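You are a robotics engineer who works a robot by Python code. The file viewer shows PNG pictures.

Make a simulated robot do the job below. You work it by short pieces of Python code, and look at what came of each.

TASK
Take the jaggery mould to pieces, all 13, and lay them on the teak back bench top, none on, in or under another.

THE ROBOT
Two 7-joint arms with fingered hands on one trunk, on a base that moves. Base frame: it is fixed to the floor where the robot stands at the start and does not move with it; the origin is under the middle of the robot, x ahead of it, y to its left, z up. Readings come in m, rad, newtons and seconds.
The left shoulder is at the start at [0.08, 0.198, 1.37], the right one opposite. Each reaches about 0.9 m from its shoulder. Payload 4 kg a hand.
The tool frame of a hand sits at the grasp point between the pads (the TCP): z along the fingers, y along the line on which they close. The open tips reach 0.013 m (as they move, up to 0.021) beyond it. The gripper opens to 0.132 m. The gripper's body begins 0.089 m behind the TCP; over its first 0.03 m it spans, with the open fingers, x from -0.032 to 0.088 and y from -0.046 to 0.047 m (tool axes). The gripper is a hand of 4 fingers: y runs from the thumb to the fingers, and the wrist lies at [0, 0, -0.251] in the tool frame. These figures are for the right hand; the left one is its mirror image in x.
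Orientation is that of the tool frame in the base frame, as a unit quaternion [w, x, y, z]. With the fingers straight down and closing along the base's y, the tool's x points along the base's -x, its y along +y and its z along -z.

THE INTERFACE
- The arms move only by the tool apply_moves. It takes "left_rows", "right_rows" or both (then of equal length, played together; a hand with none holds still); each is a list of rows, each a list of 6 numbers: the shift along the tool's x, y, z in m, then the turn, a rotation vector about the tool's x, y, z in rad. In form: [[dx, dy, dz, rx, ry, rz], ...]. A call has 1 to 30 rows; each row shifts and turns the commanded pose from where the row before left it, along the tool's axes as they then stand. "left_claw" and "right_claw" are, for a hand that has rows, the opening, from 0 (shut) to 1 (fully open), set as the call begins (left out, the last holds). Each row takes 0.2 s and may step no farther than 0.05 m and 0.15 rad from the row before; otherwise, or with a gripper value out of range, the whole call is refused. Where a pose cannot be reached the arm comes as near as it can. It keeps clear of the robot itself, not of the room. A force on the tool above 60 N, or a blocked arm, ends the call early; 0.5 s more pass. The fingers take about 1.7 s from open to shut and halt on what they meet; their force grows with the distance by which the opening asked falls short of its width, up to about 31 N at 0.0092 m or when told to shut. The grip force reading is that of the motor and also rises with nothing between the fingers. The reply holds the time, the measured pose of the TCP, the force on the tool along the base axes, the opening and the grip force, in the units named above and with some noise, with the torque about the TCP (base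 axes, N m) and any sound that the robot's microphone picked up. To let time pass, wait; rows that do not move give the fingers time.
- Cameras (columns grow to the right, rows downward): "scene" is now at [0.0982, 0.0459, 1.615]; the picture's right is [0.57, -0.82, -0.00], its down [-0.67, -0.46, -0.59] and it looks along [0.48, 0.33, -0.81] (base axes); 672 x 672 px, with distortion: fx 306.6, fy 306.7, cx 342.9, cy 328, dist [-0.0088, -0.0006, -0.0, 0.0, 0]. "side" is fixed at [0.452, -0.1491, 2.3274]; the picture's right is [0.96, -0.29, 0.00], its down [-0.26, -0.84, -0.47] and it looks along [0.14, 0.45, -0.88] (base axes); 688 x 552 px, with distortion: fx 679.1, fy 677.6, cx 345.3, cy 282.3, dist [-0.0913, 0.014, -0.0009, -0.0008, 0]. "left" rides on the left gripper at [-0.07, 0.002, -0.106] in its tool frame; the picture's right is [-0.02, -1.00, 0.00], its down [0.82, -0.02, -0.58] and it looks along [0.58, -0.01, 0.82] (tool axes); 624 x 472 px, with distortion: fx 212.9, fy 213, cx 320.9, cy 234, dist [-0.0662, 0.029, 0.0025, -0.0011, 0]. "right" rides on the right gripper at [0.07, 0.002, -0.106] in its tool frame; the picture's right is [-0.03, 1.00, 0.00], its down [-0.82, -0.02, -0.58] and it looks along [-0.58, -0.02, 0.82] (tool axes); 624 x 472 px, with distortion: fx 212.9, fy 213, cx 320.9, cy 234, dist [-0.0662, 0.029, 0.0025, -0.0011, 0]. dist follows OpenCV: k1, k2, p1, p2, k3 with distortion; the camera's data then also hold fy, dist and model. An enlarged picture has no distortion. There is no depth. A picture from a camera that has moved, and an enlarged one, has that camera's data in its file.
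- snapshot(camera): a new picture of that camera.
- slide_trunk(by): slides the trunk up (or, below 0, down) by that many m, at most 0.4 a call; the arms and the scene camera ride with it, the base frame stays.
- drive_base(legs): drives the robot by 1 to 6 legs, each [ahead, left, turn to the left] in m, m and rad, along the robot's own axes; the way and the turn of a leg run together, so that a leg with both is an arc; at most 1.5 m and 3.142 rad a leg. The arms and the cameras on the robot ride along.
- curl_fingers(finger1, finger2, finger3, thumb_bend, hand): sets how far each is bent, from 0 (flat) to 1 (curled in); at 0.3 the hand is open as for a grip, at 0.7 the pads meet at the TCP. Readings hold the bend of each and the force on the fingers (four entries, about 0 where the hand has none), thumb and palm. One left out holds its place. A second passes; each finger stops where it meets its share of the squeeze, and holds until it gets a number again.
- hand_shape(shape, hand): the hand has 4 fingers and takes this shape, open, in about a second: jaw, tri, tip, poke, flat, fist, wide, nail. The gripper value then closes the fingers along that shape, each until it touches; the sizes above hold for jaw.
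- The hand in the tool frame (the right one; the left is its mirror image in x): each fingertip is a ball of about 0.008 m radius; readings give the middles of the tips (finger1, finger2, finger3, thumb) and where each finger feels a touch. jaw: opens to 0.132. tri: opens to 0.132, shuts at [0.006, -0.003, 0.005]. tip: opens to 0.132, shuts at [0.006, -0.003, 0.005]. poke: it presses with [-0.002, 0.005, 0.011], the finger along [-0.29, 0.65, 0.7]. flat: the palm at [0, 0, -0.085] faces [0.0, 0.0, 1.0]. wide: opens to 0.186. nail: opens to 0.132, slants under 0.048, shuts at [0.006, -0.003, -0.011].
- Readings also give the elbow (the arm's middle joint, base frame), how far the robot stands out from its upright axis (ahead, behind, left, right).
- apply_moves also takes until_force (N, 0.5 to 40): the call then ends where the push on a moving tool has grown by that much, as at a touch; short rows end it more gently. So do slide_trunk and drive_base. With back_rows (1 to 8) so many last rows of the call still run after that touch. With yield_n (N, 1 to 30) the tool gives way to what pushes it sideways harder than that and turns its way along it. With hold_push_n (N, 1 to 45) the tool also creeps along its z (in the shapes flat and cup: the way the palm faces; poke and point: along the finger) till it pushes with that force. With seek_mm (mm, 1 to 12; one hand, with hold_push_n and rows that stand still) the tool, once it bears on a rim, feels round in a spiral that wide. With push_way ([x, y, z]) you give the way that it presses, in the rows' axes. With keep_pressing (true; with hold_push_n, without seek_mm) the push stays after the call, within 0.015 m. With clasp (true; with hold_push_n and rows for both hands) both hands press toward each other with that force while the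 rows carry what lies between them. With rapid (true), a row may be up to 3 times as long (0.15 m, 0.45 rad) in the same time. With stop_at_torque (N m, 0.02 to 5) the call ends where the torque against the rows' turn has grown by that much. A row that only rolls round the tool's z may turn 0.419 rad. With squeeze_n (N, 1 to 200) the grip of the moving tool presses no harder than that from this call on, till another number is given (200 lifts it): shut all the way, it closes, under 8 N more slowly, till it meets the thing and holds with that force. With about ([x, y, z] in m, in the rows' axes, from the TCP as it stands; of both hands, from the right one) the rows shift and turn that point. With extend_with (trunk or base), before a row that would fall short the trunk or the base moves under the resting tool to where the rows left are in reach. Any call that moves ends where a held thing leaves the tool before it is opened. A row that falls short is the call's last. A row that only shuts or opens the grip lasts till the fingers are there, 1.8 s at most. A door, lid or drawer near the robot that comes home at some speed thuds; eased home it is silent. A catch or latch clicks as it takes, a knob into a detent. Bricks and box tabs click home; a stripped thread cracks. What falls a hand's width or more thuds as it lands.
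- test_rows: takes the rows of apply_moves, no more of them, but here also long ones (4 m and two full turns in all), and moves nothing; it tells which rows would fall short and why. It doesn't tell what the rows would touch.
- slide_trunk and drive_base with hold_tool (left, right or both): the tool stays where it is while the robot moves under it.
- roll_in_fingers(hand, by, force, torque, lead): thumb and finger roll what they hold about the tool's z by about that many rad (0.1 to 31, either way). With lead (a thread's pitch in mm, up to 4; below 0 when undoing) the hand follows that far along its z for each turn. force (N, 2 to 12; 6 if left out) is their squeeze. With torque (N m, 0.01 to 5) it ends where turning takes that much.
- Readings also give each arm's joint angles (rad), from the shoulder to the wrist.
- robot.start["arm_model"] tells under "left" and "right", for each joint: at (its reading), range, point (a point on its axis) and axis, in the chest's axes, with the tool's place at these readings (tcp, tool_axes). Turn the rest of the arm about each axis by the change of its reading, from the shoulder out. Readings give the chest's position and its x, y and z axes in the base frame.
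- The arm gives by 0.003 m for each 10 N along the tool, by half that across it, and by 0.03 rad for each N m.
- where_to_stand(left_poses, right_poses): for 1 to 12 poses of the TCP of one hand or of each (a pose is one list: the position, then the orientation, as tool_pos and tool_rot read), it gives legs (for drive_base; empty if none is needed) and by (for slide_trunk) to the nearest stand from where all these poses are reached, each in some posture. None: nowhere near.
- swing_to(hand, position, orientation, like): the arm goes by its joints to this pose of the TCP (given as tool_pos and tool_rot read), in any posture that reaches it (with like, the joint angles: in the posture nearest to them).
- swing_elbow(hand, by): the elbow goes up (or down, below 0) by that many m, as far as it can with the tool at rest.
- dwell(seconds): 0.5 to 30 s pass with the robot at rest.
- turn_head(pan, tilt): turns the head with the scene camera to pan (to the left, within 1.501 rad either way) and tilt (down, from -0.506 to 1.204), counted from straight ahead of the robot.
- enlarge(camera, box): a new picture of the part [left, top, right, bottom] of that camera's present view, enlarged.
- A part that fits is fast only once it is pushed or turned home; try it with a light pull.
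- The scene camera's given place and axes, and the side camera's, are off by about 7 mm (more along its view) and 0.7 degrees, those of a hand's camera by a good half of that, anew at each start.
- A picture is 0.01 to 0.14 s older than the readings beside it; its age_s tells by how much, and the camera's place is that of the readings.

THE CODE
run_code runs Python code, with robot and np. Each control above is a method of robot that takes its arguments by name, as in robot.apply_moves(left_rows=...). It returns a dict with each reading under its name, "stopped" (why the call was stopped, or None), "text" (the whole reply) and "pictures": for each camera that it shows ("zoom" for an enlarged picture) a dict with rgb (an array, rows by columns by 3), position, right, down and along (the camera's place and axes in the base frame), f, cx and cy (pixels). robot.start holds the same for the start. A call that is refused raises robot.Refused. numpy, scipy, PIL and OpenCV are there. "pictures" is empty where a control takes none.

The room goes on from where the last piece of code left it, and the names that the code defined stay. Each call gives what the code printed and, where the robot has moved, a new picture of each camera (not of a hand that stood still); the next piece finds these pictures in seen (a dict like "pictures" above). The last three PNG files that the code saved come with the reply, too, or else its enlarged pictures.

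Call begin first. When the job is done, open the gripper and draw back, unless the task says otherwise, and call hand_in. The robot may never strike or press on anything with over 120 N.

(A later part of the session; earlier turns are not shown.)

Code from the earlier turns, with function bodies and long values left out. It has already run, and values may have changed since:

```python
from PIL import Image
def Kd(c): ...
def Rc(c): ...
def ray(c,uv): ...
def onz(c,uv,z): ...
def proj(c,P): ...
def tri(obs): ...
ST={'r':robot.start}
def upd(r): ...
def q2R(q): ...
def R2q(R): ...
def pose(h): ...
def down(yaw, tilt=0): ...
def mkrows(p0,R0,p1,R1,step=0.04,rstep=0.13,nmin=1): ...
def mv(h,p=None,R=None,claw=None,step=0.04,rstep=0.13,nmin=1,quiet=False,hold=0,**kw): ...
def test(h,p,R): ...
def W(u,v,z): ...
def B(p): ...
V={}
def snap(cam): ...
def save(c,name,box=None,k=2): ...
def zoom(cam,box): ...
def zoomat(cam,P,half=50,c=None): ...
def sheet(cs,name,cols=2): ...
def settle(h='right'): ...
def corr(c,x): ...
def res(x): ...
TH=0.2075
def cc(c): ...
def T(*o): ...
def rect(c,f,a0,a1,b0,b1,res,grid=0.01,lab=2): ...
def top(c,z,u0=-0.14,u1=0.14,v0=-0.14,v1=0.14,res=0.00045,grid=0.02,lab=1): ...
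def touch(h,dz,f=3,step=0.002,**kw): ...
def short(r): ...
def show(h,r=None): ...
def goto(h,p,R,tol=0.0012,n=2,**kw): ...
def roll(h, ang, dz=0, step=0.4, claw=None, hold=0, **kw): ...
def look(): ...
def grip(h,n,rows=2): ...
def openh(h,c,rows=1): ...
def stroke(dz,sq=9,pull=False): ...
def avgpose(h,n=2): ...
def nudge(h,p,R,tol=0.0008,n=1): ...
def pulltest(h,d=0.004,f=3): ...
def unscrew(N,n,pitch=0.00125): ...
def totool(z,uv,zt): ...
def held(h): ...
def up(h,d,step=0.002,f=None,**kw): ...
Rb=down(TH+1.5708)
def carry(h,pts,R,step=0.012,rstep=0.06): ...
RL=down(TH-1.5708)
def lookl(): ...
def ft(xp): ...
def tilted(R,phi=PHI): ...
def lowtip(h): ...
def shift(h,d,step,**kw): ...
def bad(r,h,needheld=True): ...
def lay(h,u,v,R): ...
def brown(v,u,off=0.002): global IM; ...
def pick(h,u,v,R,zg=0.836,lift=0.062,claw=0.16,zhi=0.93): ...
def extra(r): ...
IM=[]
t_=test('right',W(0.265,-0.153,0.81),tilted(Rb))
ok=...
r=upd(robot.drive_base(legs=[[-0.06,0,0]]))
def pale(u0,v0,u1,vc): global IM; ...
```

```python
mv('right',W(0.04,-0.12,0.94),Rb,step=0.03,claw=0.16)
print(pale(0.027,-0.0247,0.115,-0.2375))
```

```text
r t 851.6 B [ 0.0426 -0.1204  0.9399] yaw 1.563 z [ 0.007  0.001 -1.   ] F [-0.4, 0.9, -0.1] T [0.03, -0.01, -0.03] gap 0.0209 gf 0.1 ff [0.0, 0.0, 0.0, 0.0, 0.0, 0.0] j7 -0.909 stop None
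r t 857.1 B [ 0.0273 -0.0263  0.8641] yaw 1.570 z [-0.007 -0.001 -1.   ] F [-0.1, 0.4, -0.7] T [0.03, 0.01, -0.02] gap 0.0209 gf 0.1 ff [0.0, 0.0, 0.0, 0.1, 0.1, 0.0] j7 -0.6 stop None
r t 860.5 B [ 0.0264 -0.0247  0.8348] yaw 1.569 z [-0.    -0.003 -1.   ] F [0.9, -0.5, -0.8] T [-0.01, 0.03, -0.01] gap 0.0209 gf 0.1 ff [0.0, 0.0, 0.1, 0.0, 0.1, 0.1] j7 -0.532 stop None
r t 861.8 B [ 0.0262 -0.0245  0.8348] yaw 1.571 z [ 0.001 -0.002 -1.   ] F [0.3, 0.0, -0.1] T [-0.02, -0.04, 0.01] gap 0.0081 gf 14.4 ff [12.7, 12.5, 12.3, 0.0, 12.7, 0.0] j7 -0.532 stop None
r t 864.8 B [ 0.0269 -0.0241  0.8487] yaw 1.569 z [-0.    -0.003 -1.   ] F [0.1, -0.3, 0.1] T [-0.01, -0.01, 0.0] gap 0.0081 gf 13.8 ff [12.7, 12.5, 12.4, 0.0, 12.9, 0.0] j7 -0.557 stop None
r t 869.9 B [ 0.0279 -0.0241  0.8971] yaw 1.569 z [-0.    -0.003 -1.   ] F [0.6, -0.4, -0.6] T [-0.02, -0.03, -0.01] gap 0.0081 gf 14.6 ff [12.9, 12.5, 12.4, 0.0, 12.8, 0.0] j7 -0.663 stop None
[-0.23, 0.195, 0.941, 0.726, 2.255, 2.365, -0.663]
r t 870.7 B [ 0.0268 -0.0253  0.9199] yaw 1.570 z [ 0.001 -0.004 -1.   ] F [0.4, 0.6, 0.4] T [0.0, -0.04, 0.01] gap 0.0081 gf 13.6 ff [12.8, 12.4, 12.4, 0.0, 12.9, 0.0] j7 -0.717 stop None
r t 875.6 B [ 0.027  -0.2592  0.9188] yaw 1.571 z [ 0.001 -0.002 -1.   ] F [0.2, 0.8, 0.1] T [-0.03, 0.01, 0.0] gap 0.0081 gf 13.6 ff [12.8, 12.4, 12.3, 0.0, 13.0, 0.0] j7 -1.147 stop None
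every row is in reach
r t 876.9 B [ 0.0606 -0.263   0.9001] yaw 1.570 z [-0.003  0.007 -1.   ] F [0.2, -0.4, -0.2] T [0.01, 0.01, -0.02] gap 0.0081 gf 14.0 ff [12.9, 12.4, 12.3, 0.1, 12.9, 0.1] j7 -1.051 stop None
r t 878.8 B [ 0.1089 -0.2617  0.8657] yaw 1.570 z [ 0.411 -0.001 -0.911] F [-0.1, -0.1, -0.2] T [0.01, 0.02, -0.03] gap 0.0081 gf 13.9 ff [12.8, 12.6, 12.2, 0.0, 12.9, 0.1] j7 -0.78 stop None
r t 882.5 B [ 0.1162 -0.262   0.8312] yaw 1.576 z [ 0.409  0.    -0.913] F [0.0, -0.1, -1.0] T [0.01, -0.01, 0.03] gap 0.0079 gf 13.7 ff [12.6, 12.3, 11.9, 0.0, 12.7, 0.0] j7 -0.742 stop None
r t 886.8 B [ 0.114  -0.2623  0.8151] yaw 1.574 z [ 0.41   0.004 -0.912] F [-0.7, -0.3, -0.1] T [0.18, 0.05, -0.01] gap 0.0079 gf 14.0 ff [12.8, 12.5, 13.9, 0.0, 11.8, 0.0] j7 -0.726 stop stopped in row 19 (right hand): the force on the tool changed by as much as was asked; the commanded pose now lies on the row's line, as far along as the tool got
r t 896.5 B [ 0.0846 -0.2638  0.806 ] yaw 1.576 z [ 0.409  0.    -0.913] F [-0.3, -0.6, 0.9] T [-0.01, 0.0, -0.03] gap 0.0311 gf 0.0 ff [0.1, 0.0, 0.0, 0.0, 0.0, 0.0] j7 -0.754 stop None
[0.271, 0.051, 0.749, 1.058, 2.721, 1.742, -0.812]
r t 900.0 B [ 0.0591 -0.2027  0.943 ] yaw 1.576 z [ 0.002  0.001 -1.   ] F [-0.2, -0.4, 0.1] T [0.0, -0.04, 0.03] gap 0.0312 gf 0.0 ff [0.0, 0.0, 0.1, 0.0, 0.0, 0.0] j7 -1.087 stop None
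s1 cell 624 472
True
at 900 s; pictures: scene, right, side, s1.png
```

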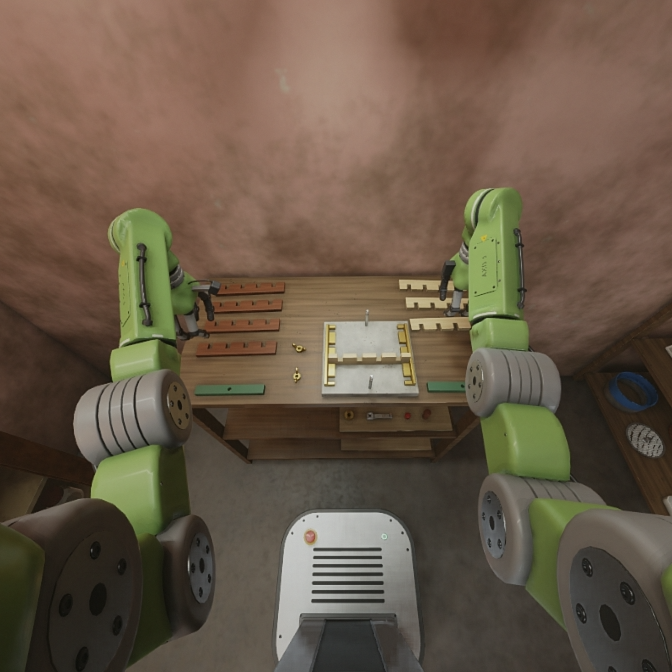

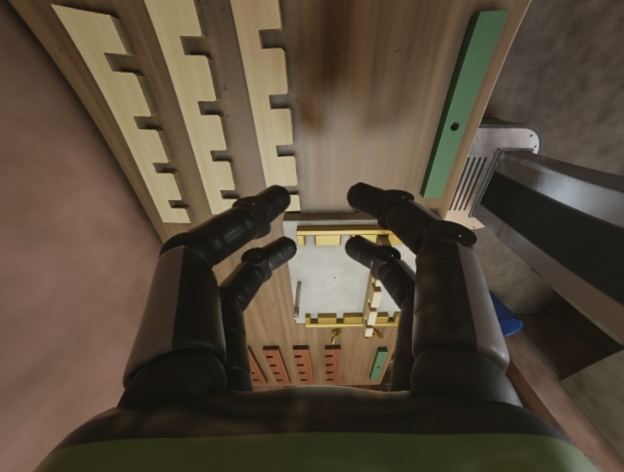

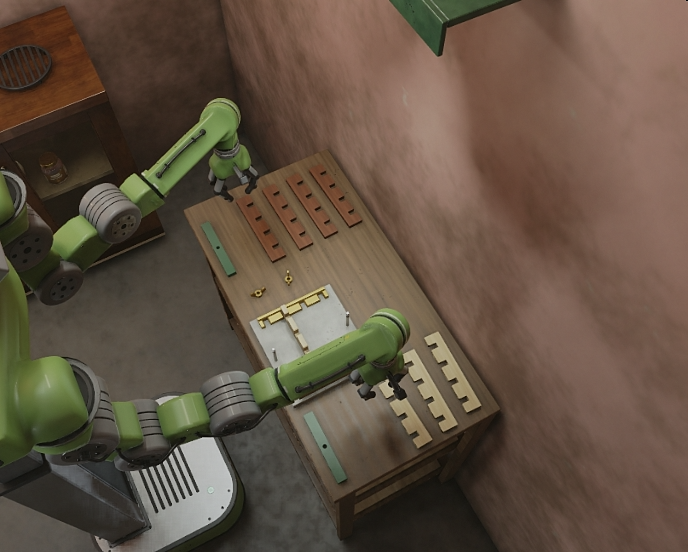

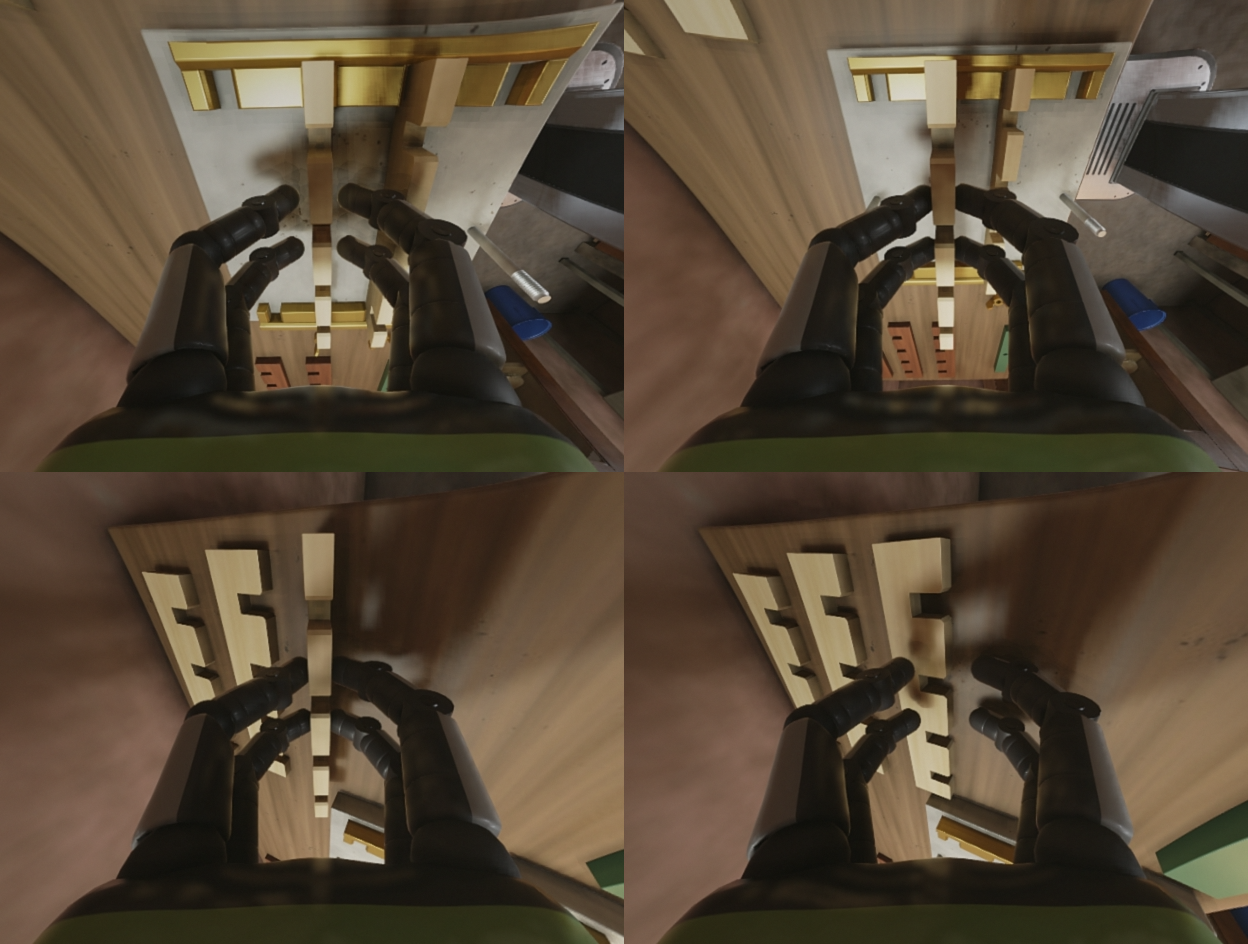

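```python
r=upd(robot.slide_trunk(by=0.03)); print(r['chest position'])
print(pale(-0.0235,-0.0247,0.04,-0.2375))
```

```text
[0.0306, 0.4374, 1.322]
r t 906.1 B [-0.0228 -0.0256  0.8637] yaw 1.574 z [-0.001  0.002 -1.   ] F [0.3, -0.4, 0.0] T [0.0, -0.02, 0.0] gap 0.0203 gf 0.1 ff [0.1, 0.0, 0.1, 0.0, 0.0, 0.0] j7 -0.607 stop None
r t 909.6 B [-0.0238 -0.0234  0.8354] yaw 1.566 z [-0.003  0.003 -1.   ] F [0.4, 0.2, -0.4] T [-0.01, 0.06, -0.01] gap 0.0203 gf 0.0 ff [0.0, 0.1, 0.0, 0.0, 0.1, 0.0] j7 -0.529 stop None
r t 910.9 B [-0.0225 -0.0233  0.8342] yaw 1.566 z [-0.003  0.003 -1.   ] F [-0.1, -0.1, -0.5] T [-0.04, -0.02, -0.02] gap 0.0078 gf 14.0 ff [12.8, 12.8, 12.5, 0.1, 12.9, 0.1] j7 -0.527 stop None
r t 914.0 B [-0.0243 -0.024   0.849 ] yaw 1.563 z [-0.003 -0.005 -1.   ] F [-0.9, -0.3, -1.1] T [0.0, 0.01, -0.02] gap 0.0078 gf 13.8 ff [12.5, 13.4, 13.3, 0.1, 12.6, 0.0] j7 -0.562 stop None
r t 919.2 B [-0.0215 -0.0255  0.8977] yaw 1.563 z [-0.003 -0.005 -1.   ] F [-0.1, -0.7, -0.2] T [0.0, -0.01, -0.02] gap 0.0078 gf 14.3 ff [12.4, 13.4, 13.3, 0.0, 12.6, 0.1] j7 -0.684 stop None
[-0.255, -0.017, 0.974, 0.939, 2.203, 2.435, -0.684]
r t 920.1 B [-0.0239 -0.0231  0.9196] yaw 1.576 z [-0.003  0.003 -1.   ] F [0.2, 0.2, -1.1] T [0.0, 0.01, 0.0] gap 0.0079 gf 13.5 ff [12.7, 13.3, 13.3, 0.0, 12.6, 0.0] j7 -0.749 stop None
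r t 924.9 B [-0.0015 -0.2666  0.9156] yaw 1.576 z [ 0.003  0.005 -1.   ] F [-0.6, 0.7, -1.4] T [-0.02, -0.02, 0.02] gap 0.0081 gf 14.0 ff [12.5, 13.8, 13.9, 0.1, 12.4, 0.0] j7 -1.183 stop None
every row is in reach
r t 926.2 B [ 0.0409 -0.2585  0.9007] yaw 1.566 z [ 0.001 -0.004 -1.   ] F [-0.4, 0.6, -0.5] T [0.01, -0.01, -0.02] gap 0.0081 gf 14.2 ff [12.7, 13.9, 14.0, 0.0, 12.5, 0.1] j7 -1.052 stop None
r t 928.0 B [ 0.0342 -0.2625  0.8661] yaw 1.567 z [ 0.406  0.001 -0.914] F [-0.5, 0.3, -0.1] T [-0.03, 0.0, 0.0] gap 0.0081 gf 13.9 ff [12.6, 14.0, 13.8, 0.0, 12.4, 0.1] j7 -0.841 stop None
r t 931.1 B [ 0.04   -0.2625  0.8305] yaw 1.570 z [ 0.409  0.004 -0.912] F [1.0, 0.1, -0.7] T [-0.03, -0.01, -0.01] gap 0.0081 gf 14.0 ff [12.5, 14.0, 13.9, 0.0, 12.4, 0.0] j7 -0.794 stop None
r t 936.2 B [ 0.0402 -0.2611  0.8103] yaw 1.569 z [ 0.409  0.002 -0.913] F [0.1, -0.4, 0.5] T [0.01, 0.0, -0.01] gap 0.0074 gf 14.3 ff [12.5, 13.2, 13.4, 0.0, 12.4, 0.0] j7 -0.773 stop stopped in row 23 (right hand): the force on the tool changed by as much as was asked; the commanded pose now lies on the row's line, as far along as the tool got
r t 945.1 B [ 0.0122 -0.2617  0.8077] yaw 1.570 z [ 0.409  0.004 -0.912] F [0.3, 0.5, 0.2] T [0.02, 0.02, -0.02] gap 0.031 gf 0.0 ff [0.1, 0.0, 0.0, 0.0, 0.1, 0.0] j7 -0.803 stop None
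[0.326, -0.213, 0.775, 1.302, 2.735, 1.759, -0.864]
r t 948.0 B [ 0.0583 -0.1982  0.9368] yaw 1.567 z [-0.    -0.003 -1.   ] F [-0.1, -0.8, -0.6] T [-0.02, -0.01, 0.01] gap 0.031 gf 0.0 ff [0.1, 0.0, 0.0, 0.1, 0.1, 0.0] j7 -1.012 stop None
s1 cell 624 472
True
at 948 s; pictures: scene, right, left, side, s1.png
```

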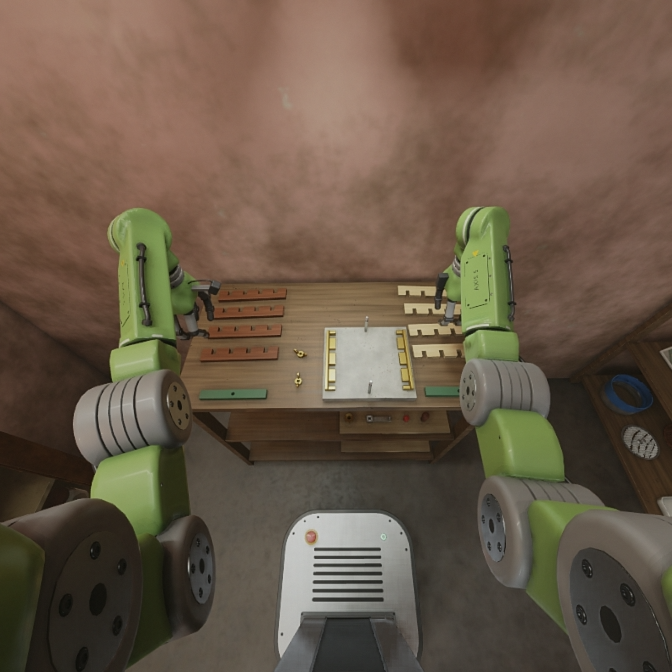

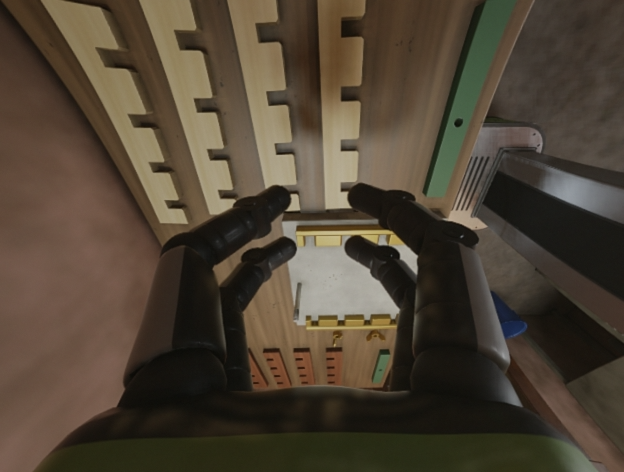

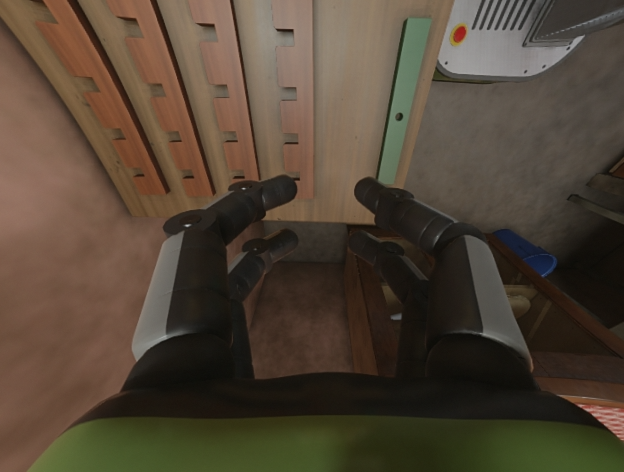

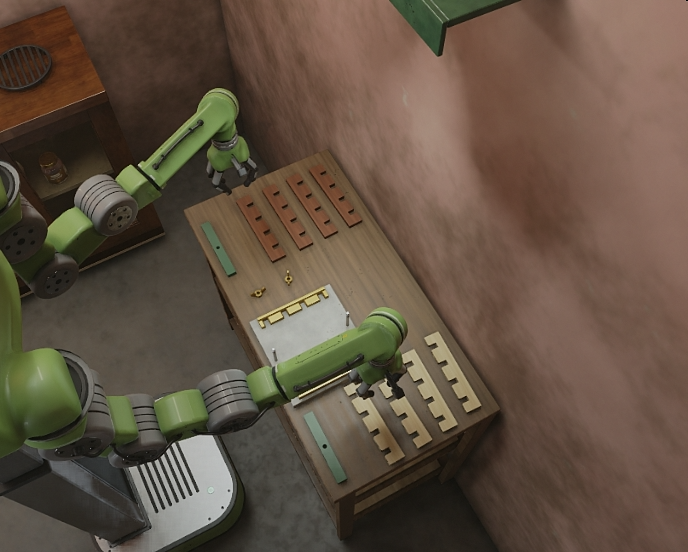

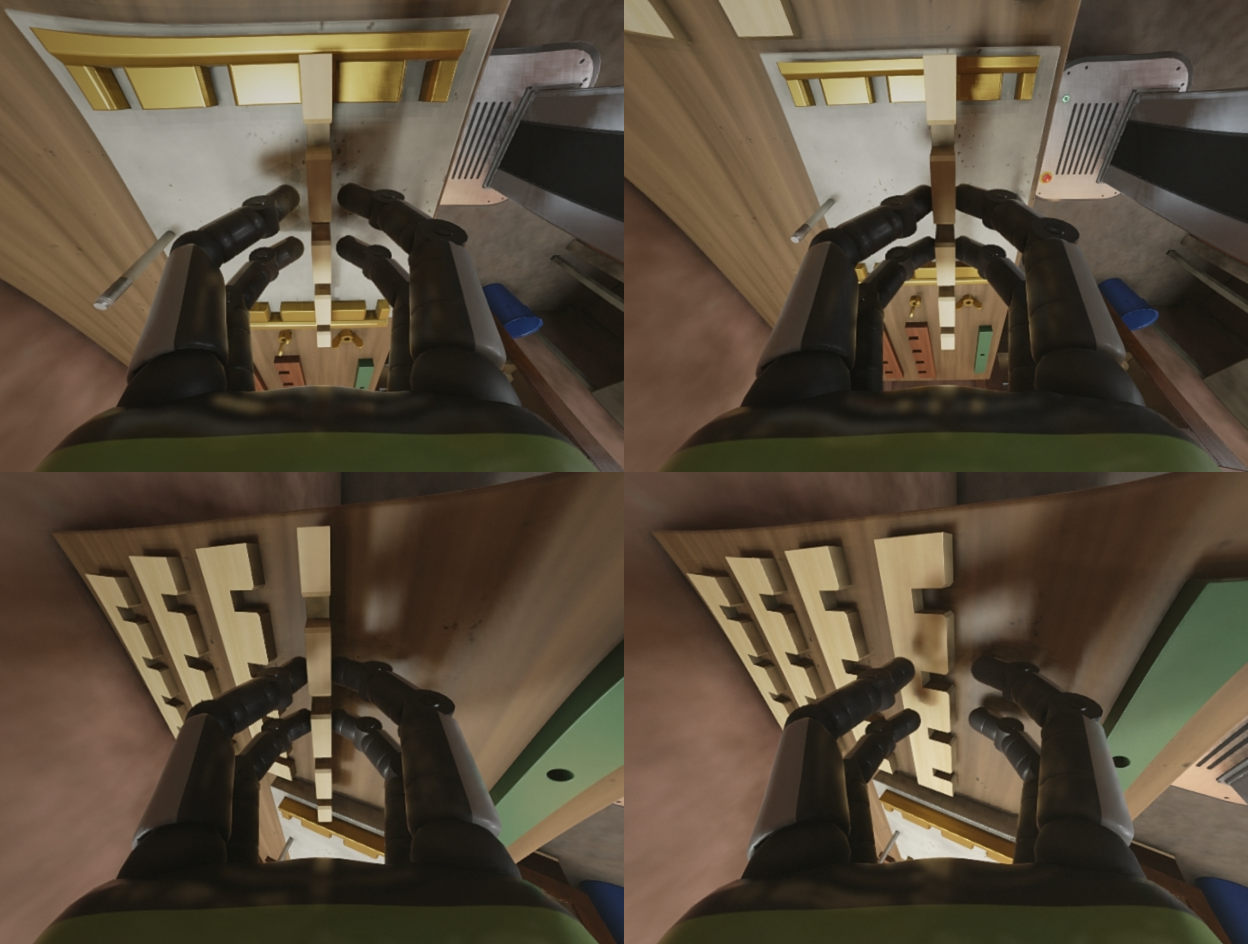

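```python
goto('right',W(0.09,-0.15,0.96),down(TH),claw=0.8); settle(); c=snap('right')
a=top(cc(c),0.792,-0.02,0.30,-0.38,-0.02,0.00055)
mv('right',W(0.0,-0.24,1.03),down(TH),claw=1.0,step=0.03)
mv('left',W(0.0,0.40,1.03),RL,claw=1.0,step=0.03,hold=4)
r=upd(robot.drive_base(legs=[[-0.25,0,0]])); show('left'); show('right')
upd(robot.dwell(seconds=3))
z1=zoom('side',[170,140,520,510])
upd(robot.turn_head(pan=0,tilt=0.7))
c=snap('scene'); z2=zoomat('scene',W(0.08,0.08,0.79),135,c)
Image.fromarray(a).save('s1.png'); save(z1,'s2',k=1.6); save(z2,'s3',k=1.6)
```

```text
r t 953.3 B [ 0.0912 -0.1524  0.9605] yaw -0.003 z [-0.002  0.002 -1.   ] F [0.5, 0.5, -0.1] T [-0.03, -0.01, 0.0] gap 0.105 gf 0.2 ff [0.0, 0.1, 0.0, 0.0, 0.0, 0.0] j7 0.536 stop None
r t 955.4 B [ 0.0024 -0.2391  1.0293] yaw -0.003 z [-0.002 -0.002 -1.   ] F [0.1, 0.1, 0.0] T [-0.01, 0.01, 0.02] gap 0.1311 gf 0.0 ff [0.1, 0.1, 0.1, 0.0, 0.0, 0.0] j7 0.112 stop None
l t 956.9 B [-0.0015  0.4008  1.0288] yaw -1.567 z [-0.003  0.    -1.   ] F [-0.5, -0.2, 0.1] T [0.0, 0.01, 0.01] gap 0.1316 gf 0.1 ff [0.1, 0.1, 0.0, 0.0, 0.0, 0.0] j7 0.672 stop None
l t 959.4 B [-0.2472  0.4058  1.0289] yaw -1.560 z [-0.003  0.    -1.   ] F [-0.2, 0.3, 0.7] T [-0.04, 0.03, 0.0] gap 0.1316 gf 0.1 ff [0.0, 0.0, 0.0, 0.1, 0.0, 0.0] j7 0.672 stop None
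r t 959.4 B [-0.2404 -0.2343  1.03  ] yaw -0.001 z [-0.002 -0.002 -1.   ] F [-0.1, -0.1, 0.0] T [0.02, 0.0, -0.02] gap 0.1311 gf 0.0 ff [0.0, 0.1, 0.0, 0.1, 0.1, 0.1] j7 0.105 stop None
at 964 s; pictures: scene, right, left, side, s1.png, s2.png, s3.png
```

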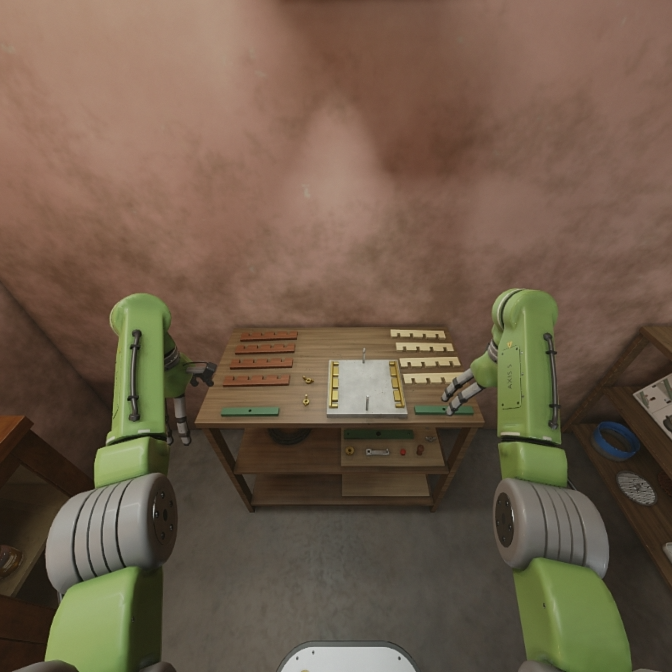

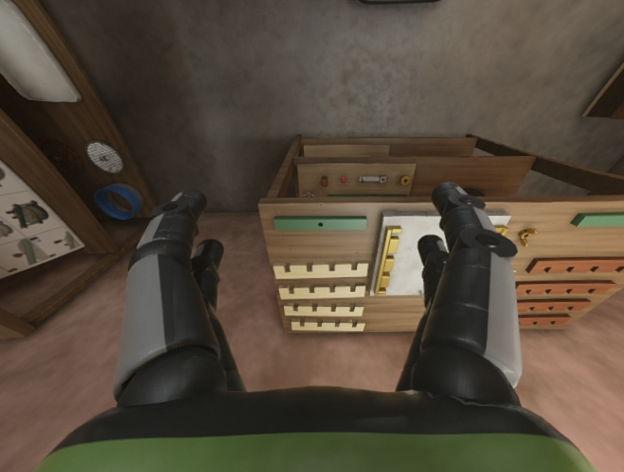

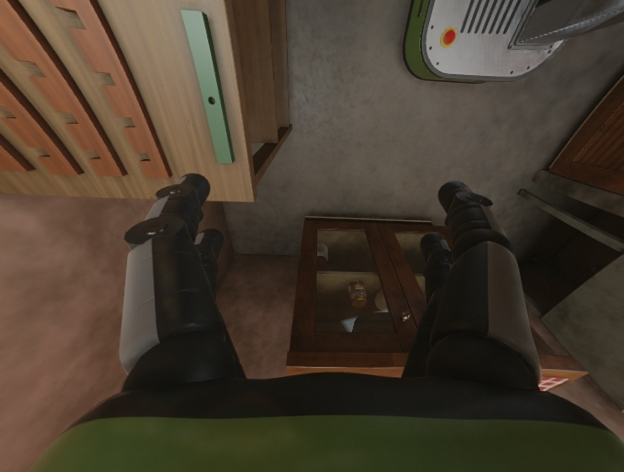

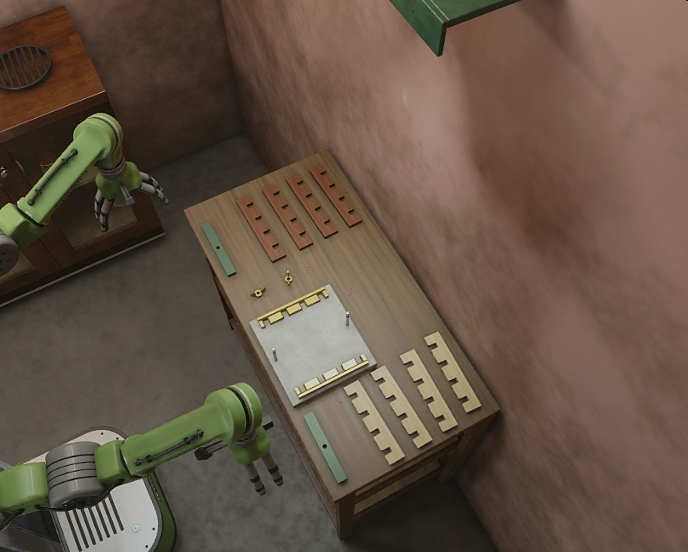

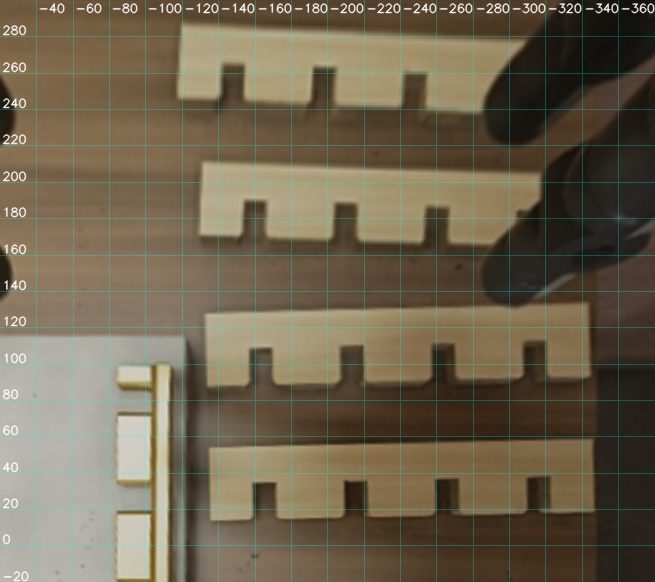

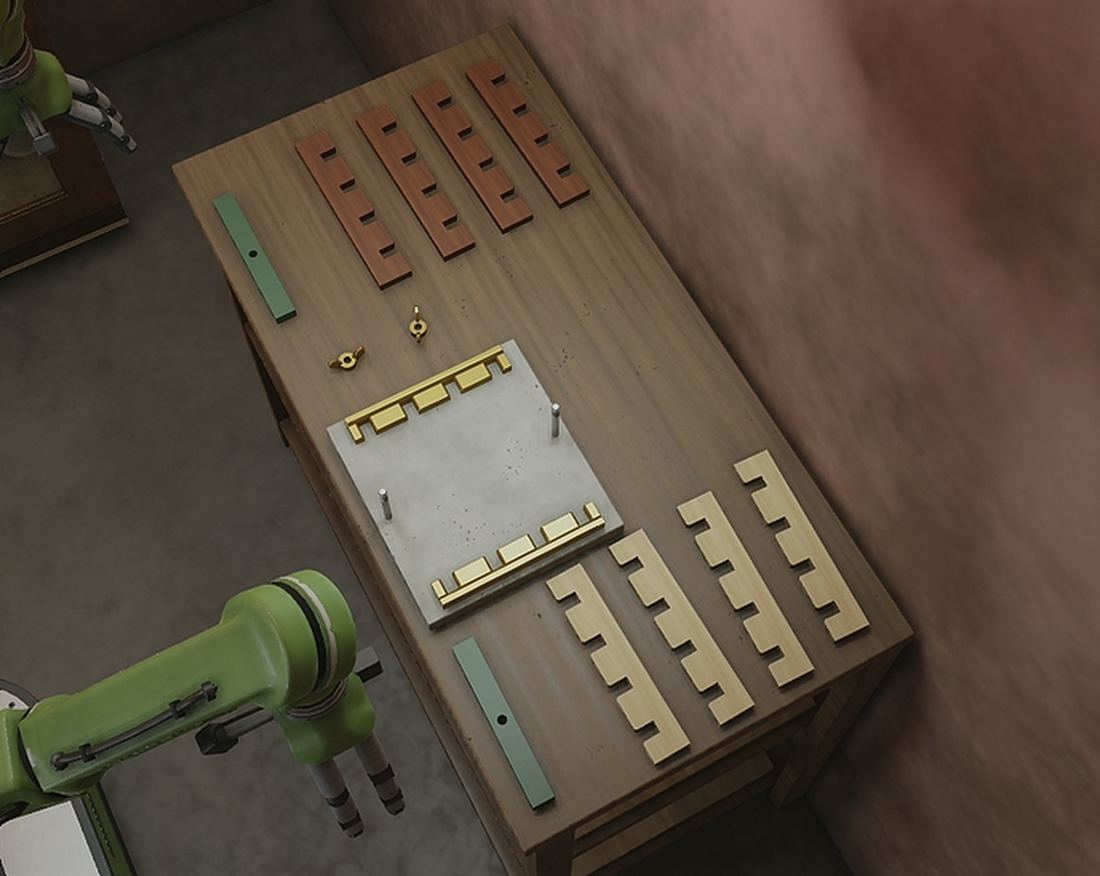

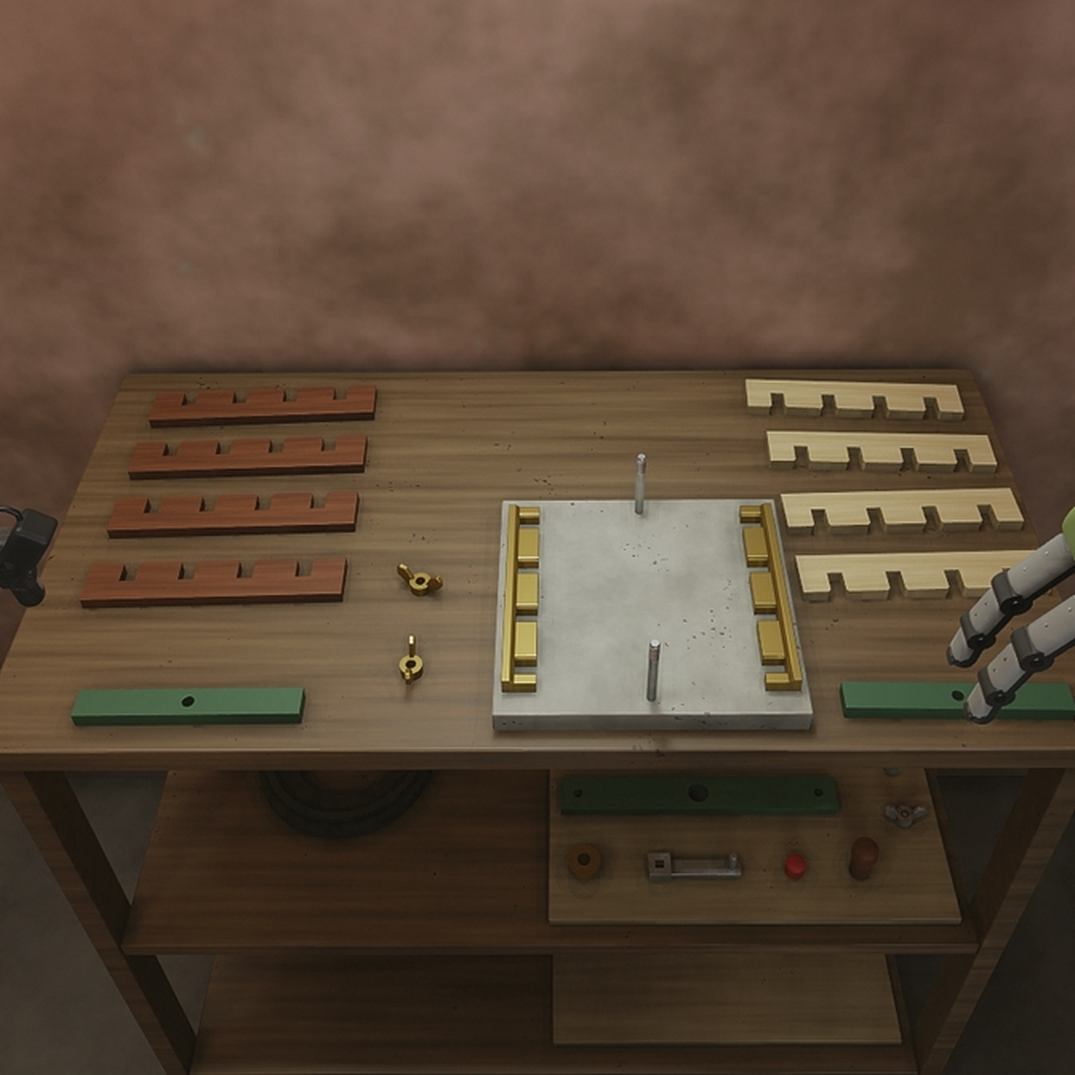

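Request:
hand_in()

```text
Handed in.
```

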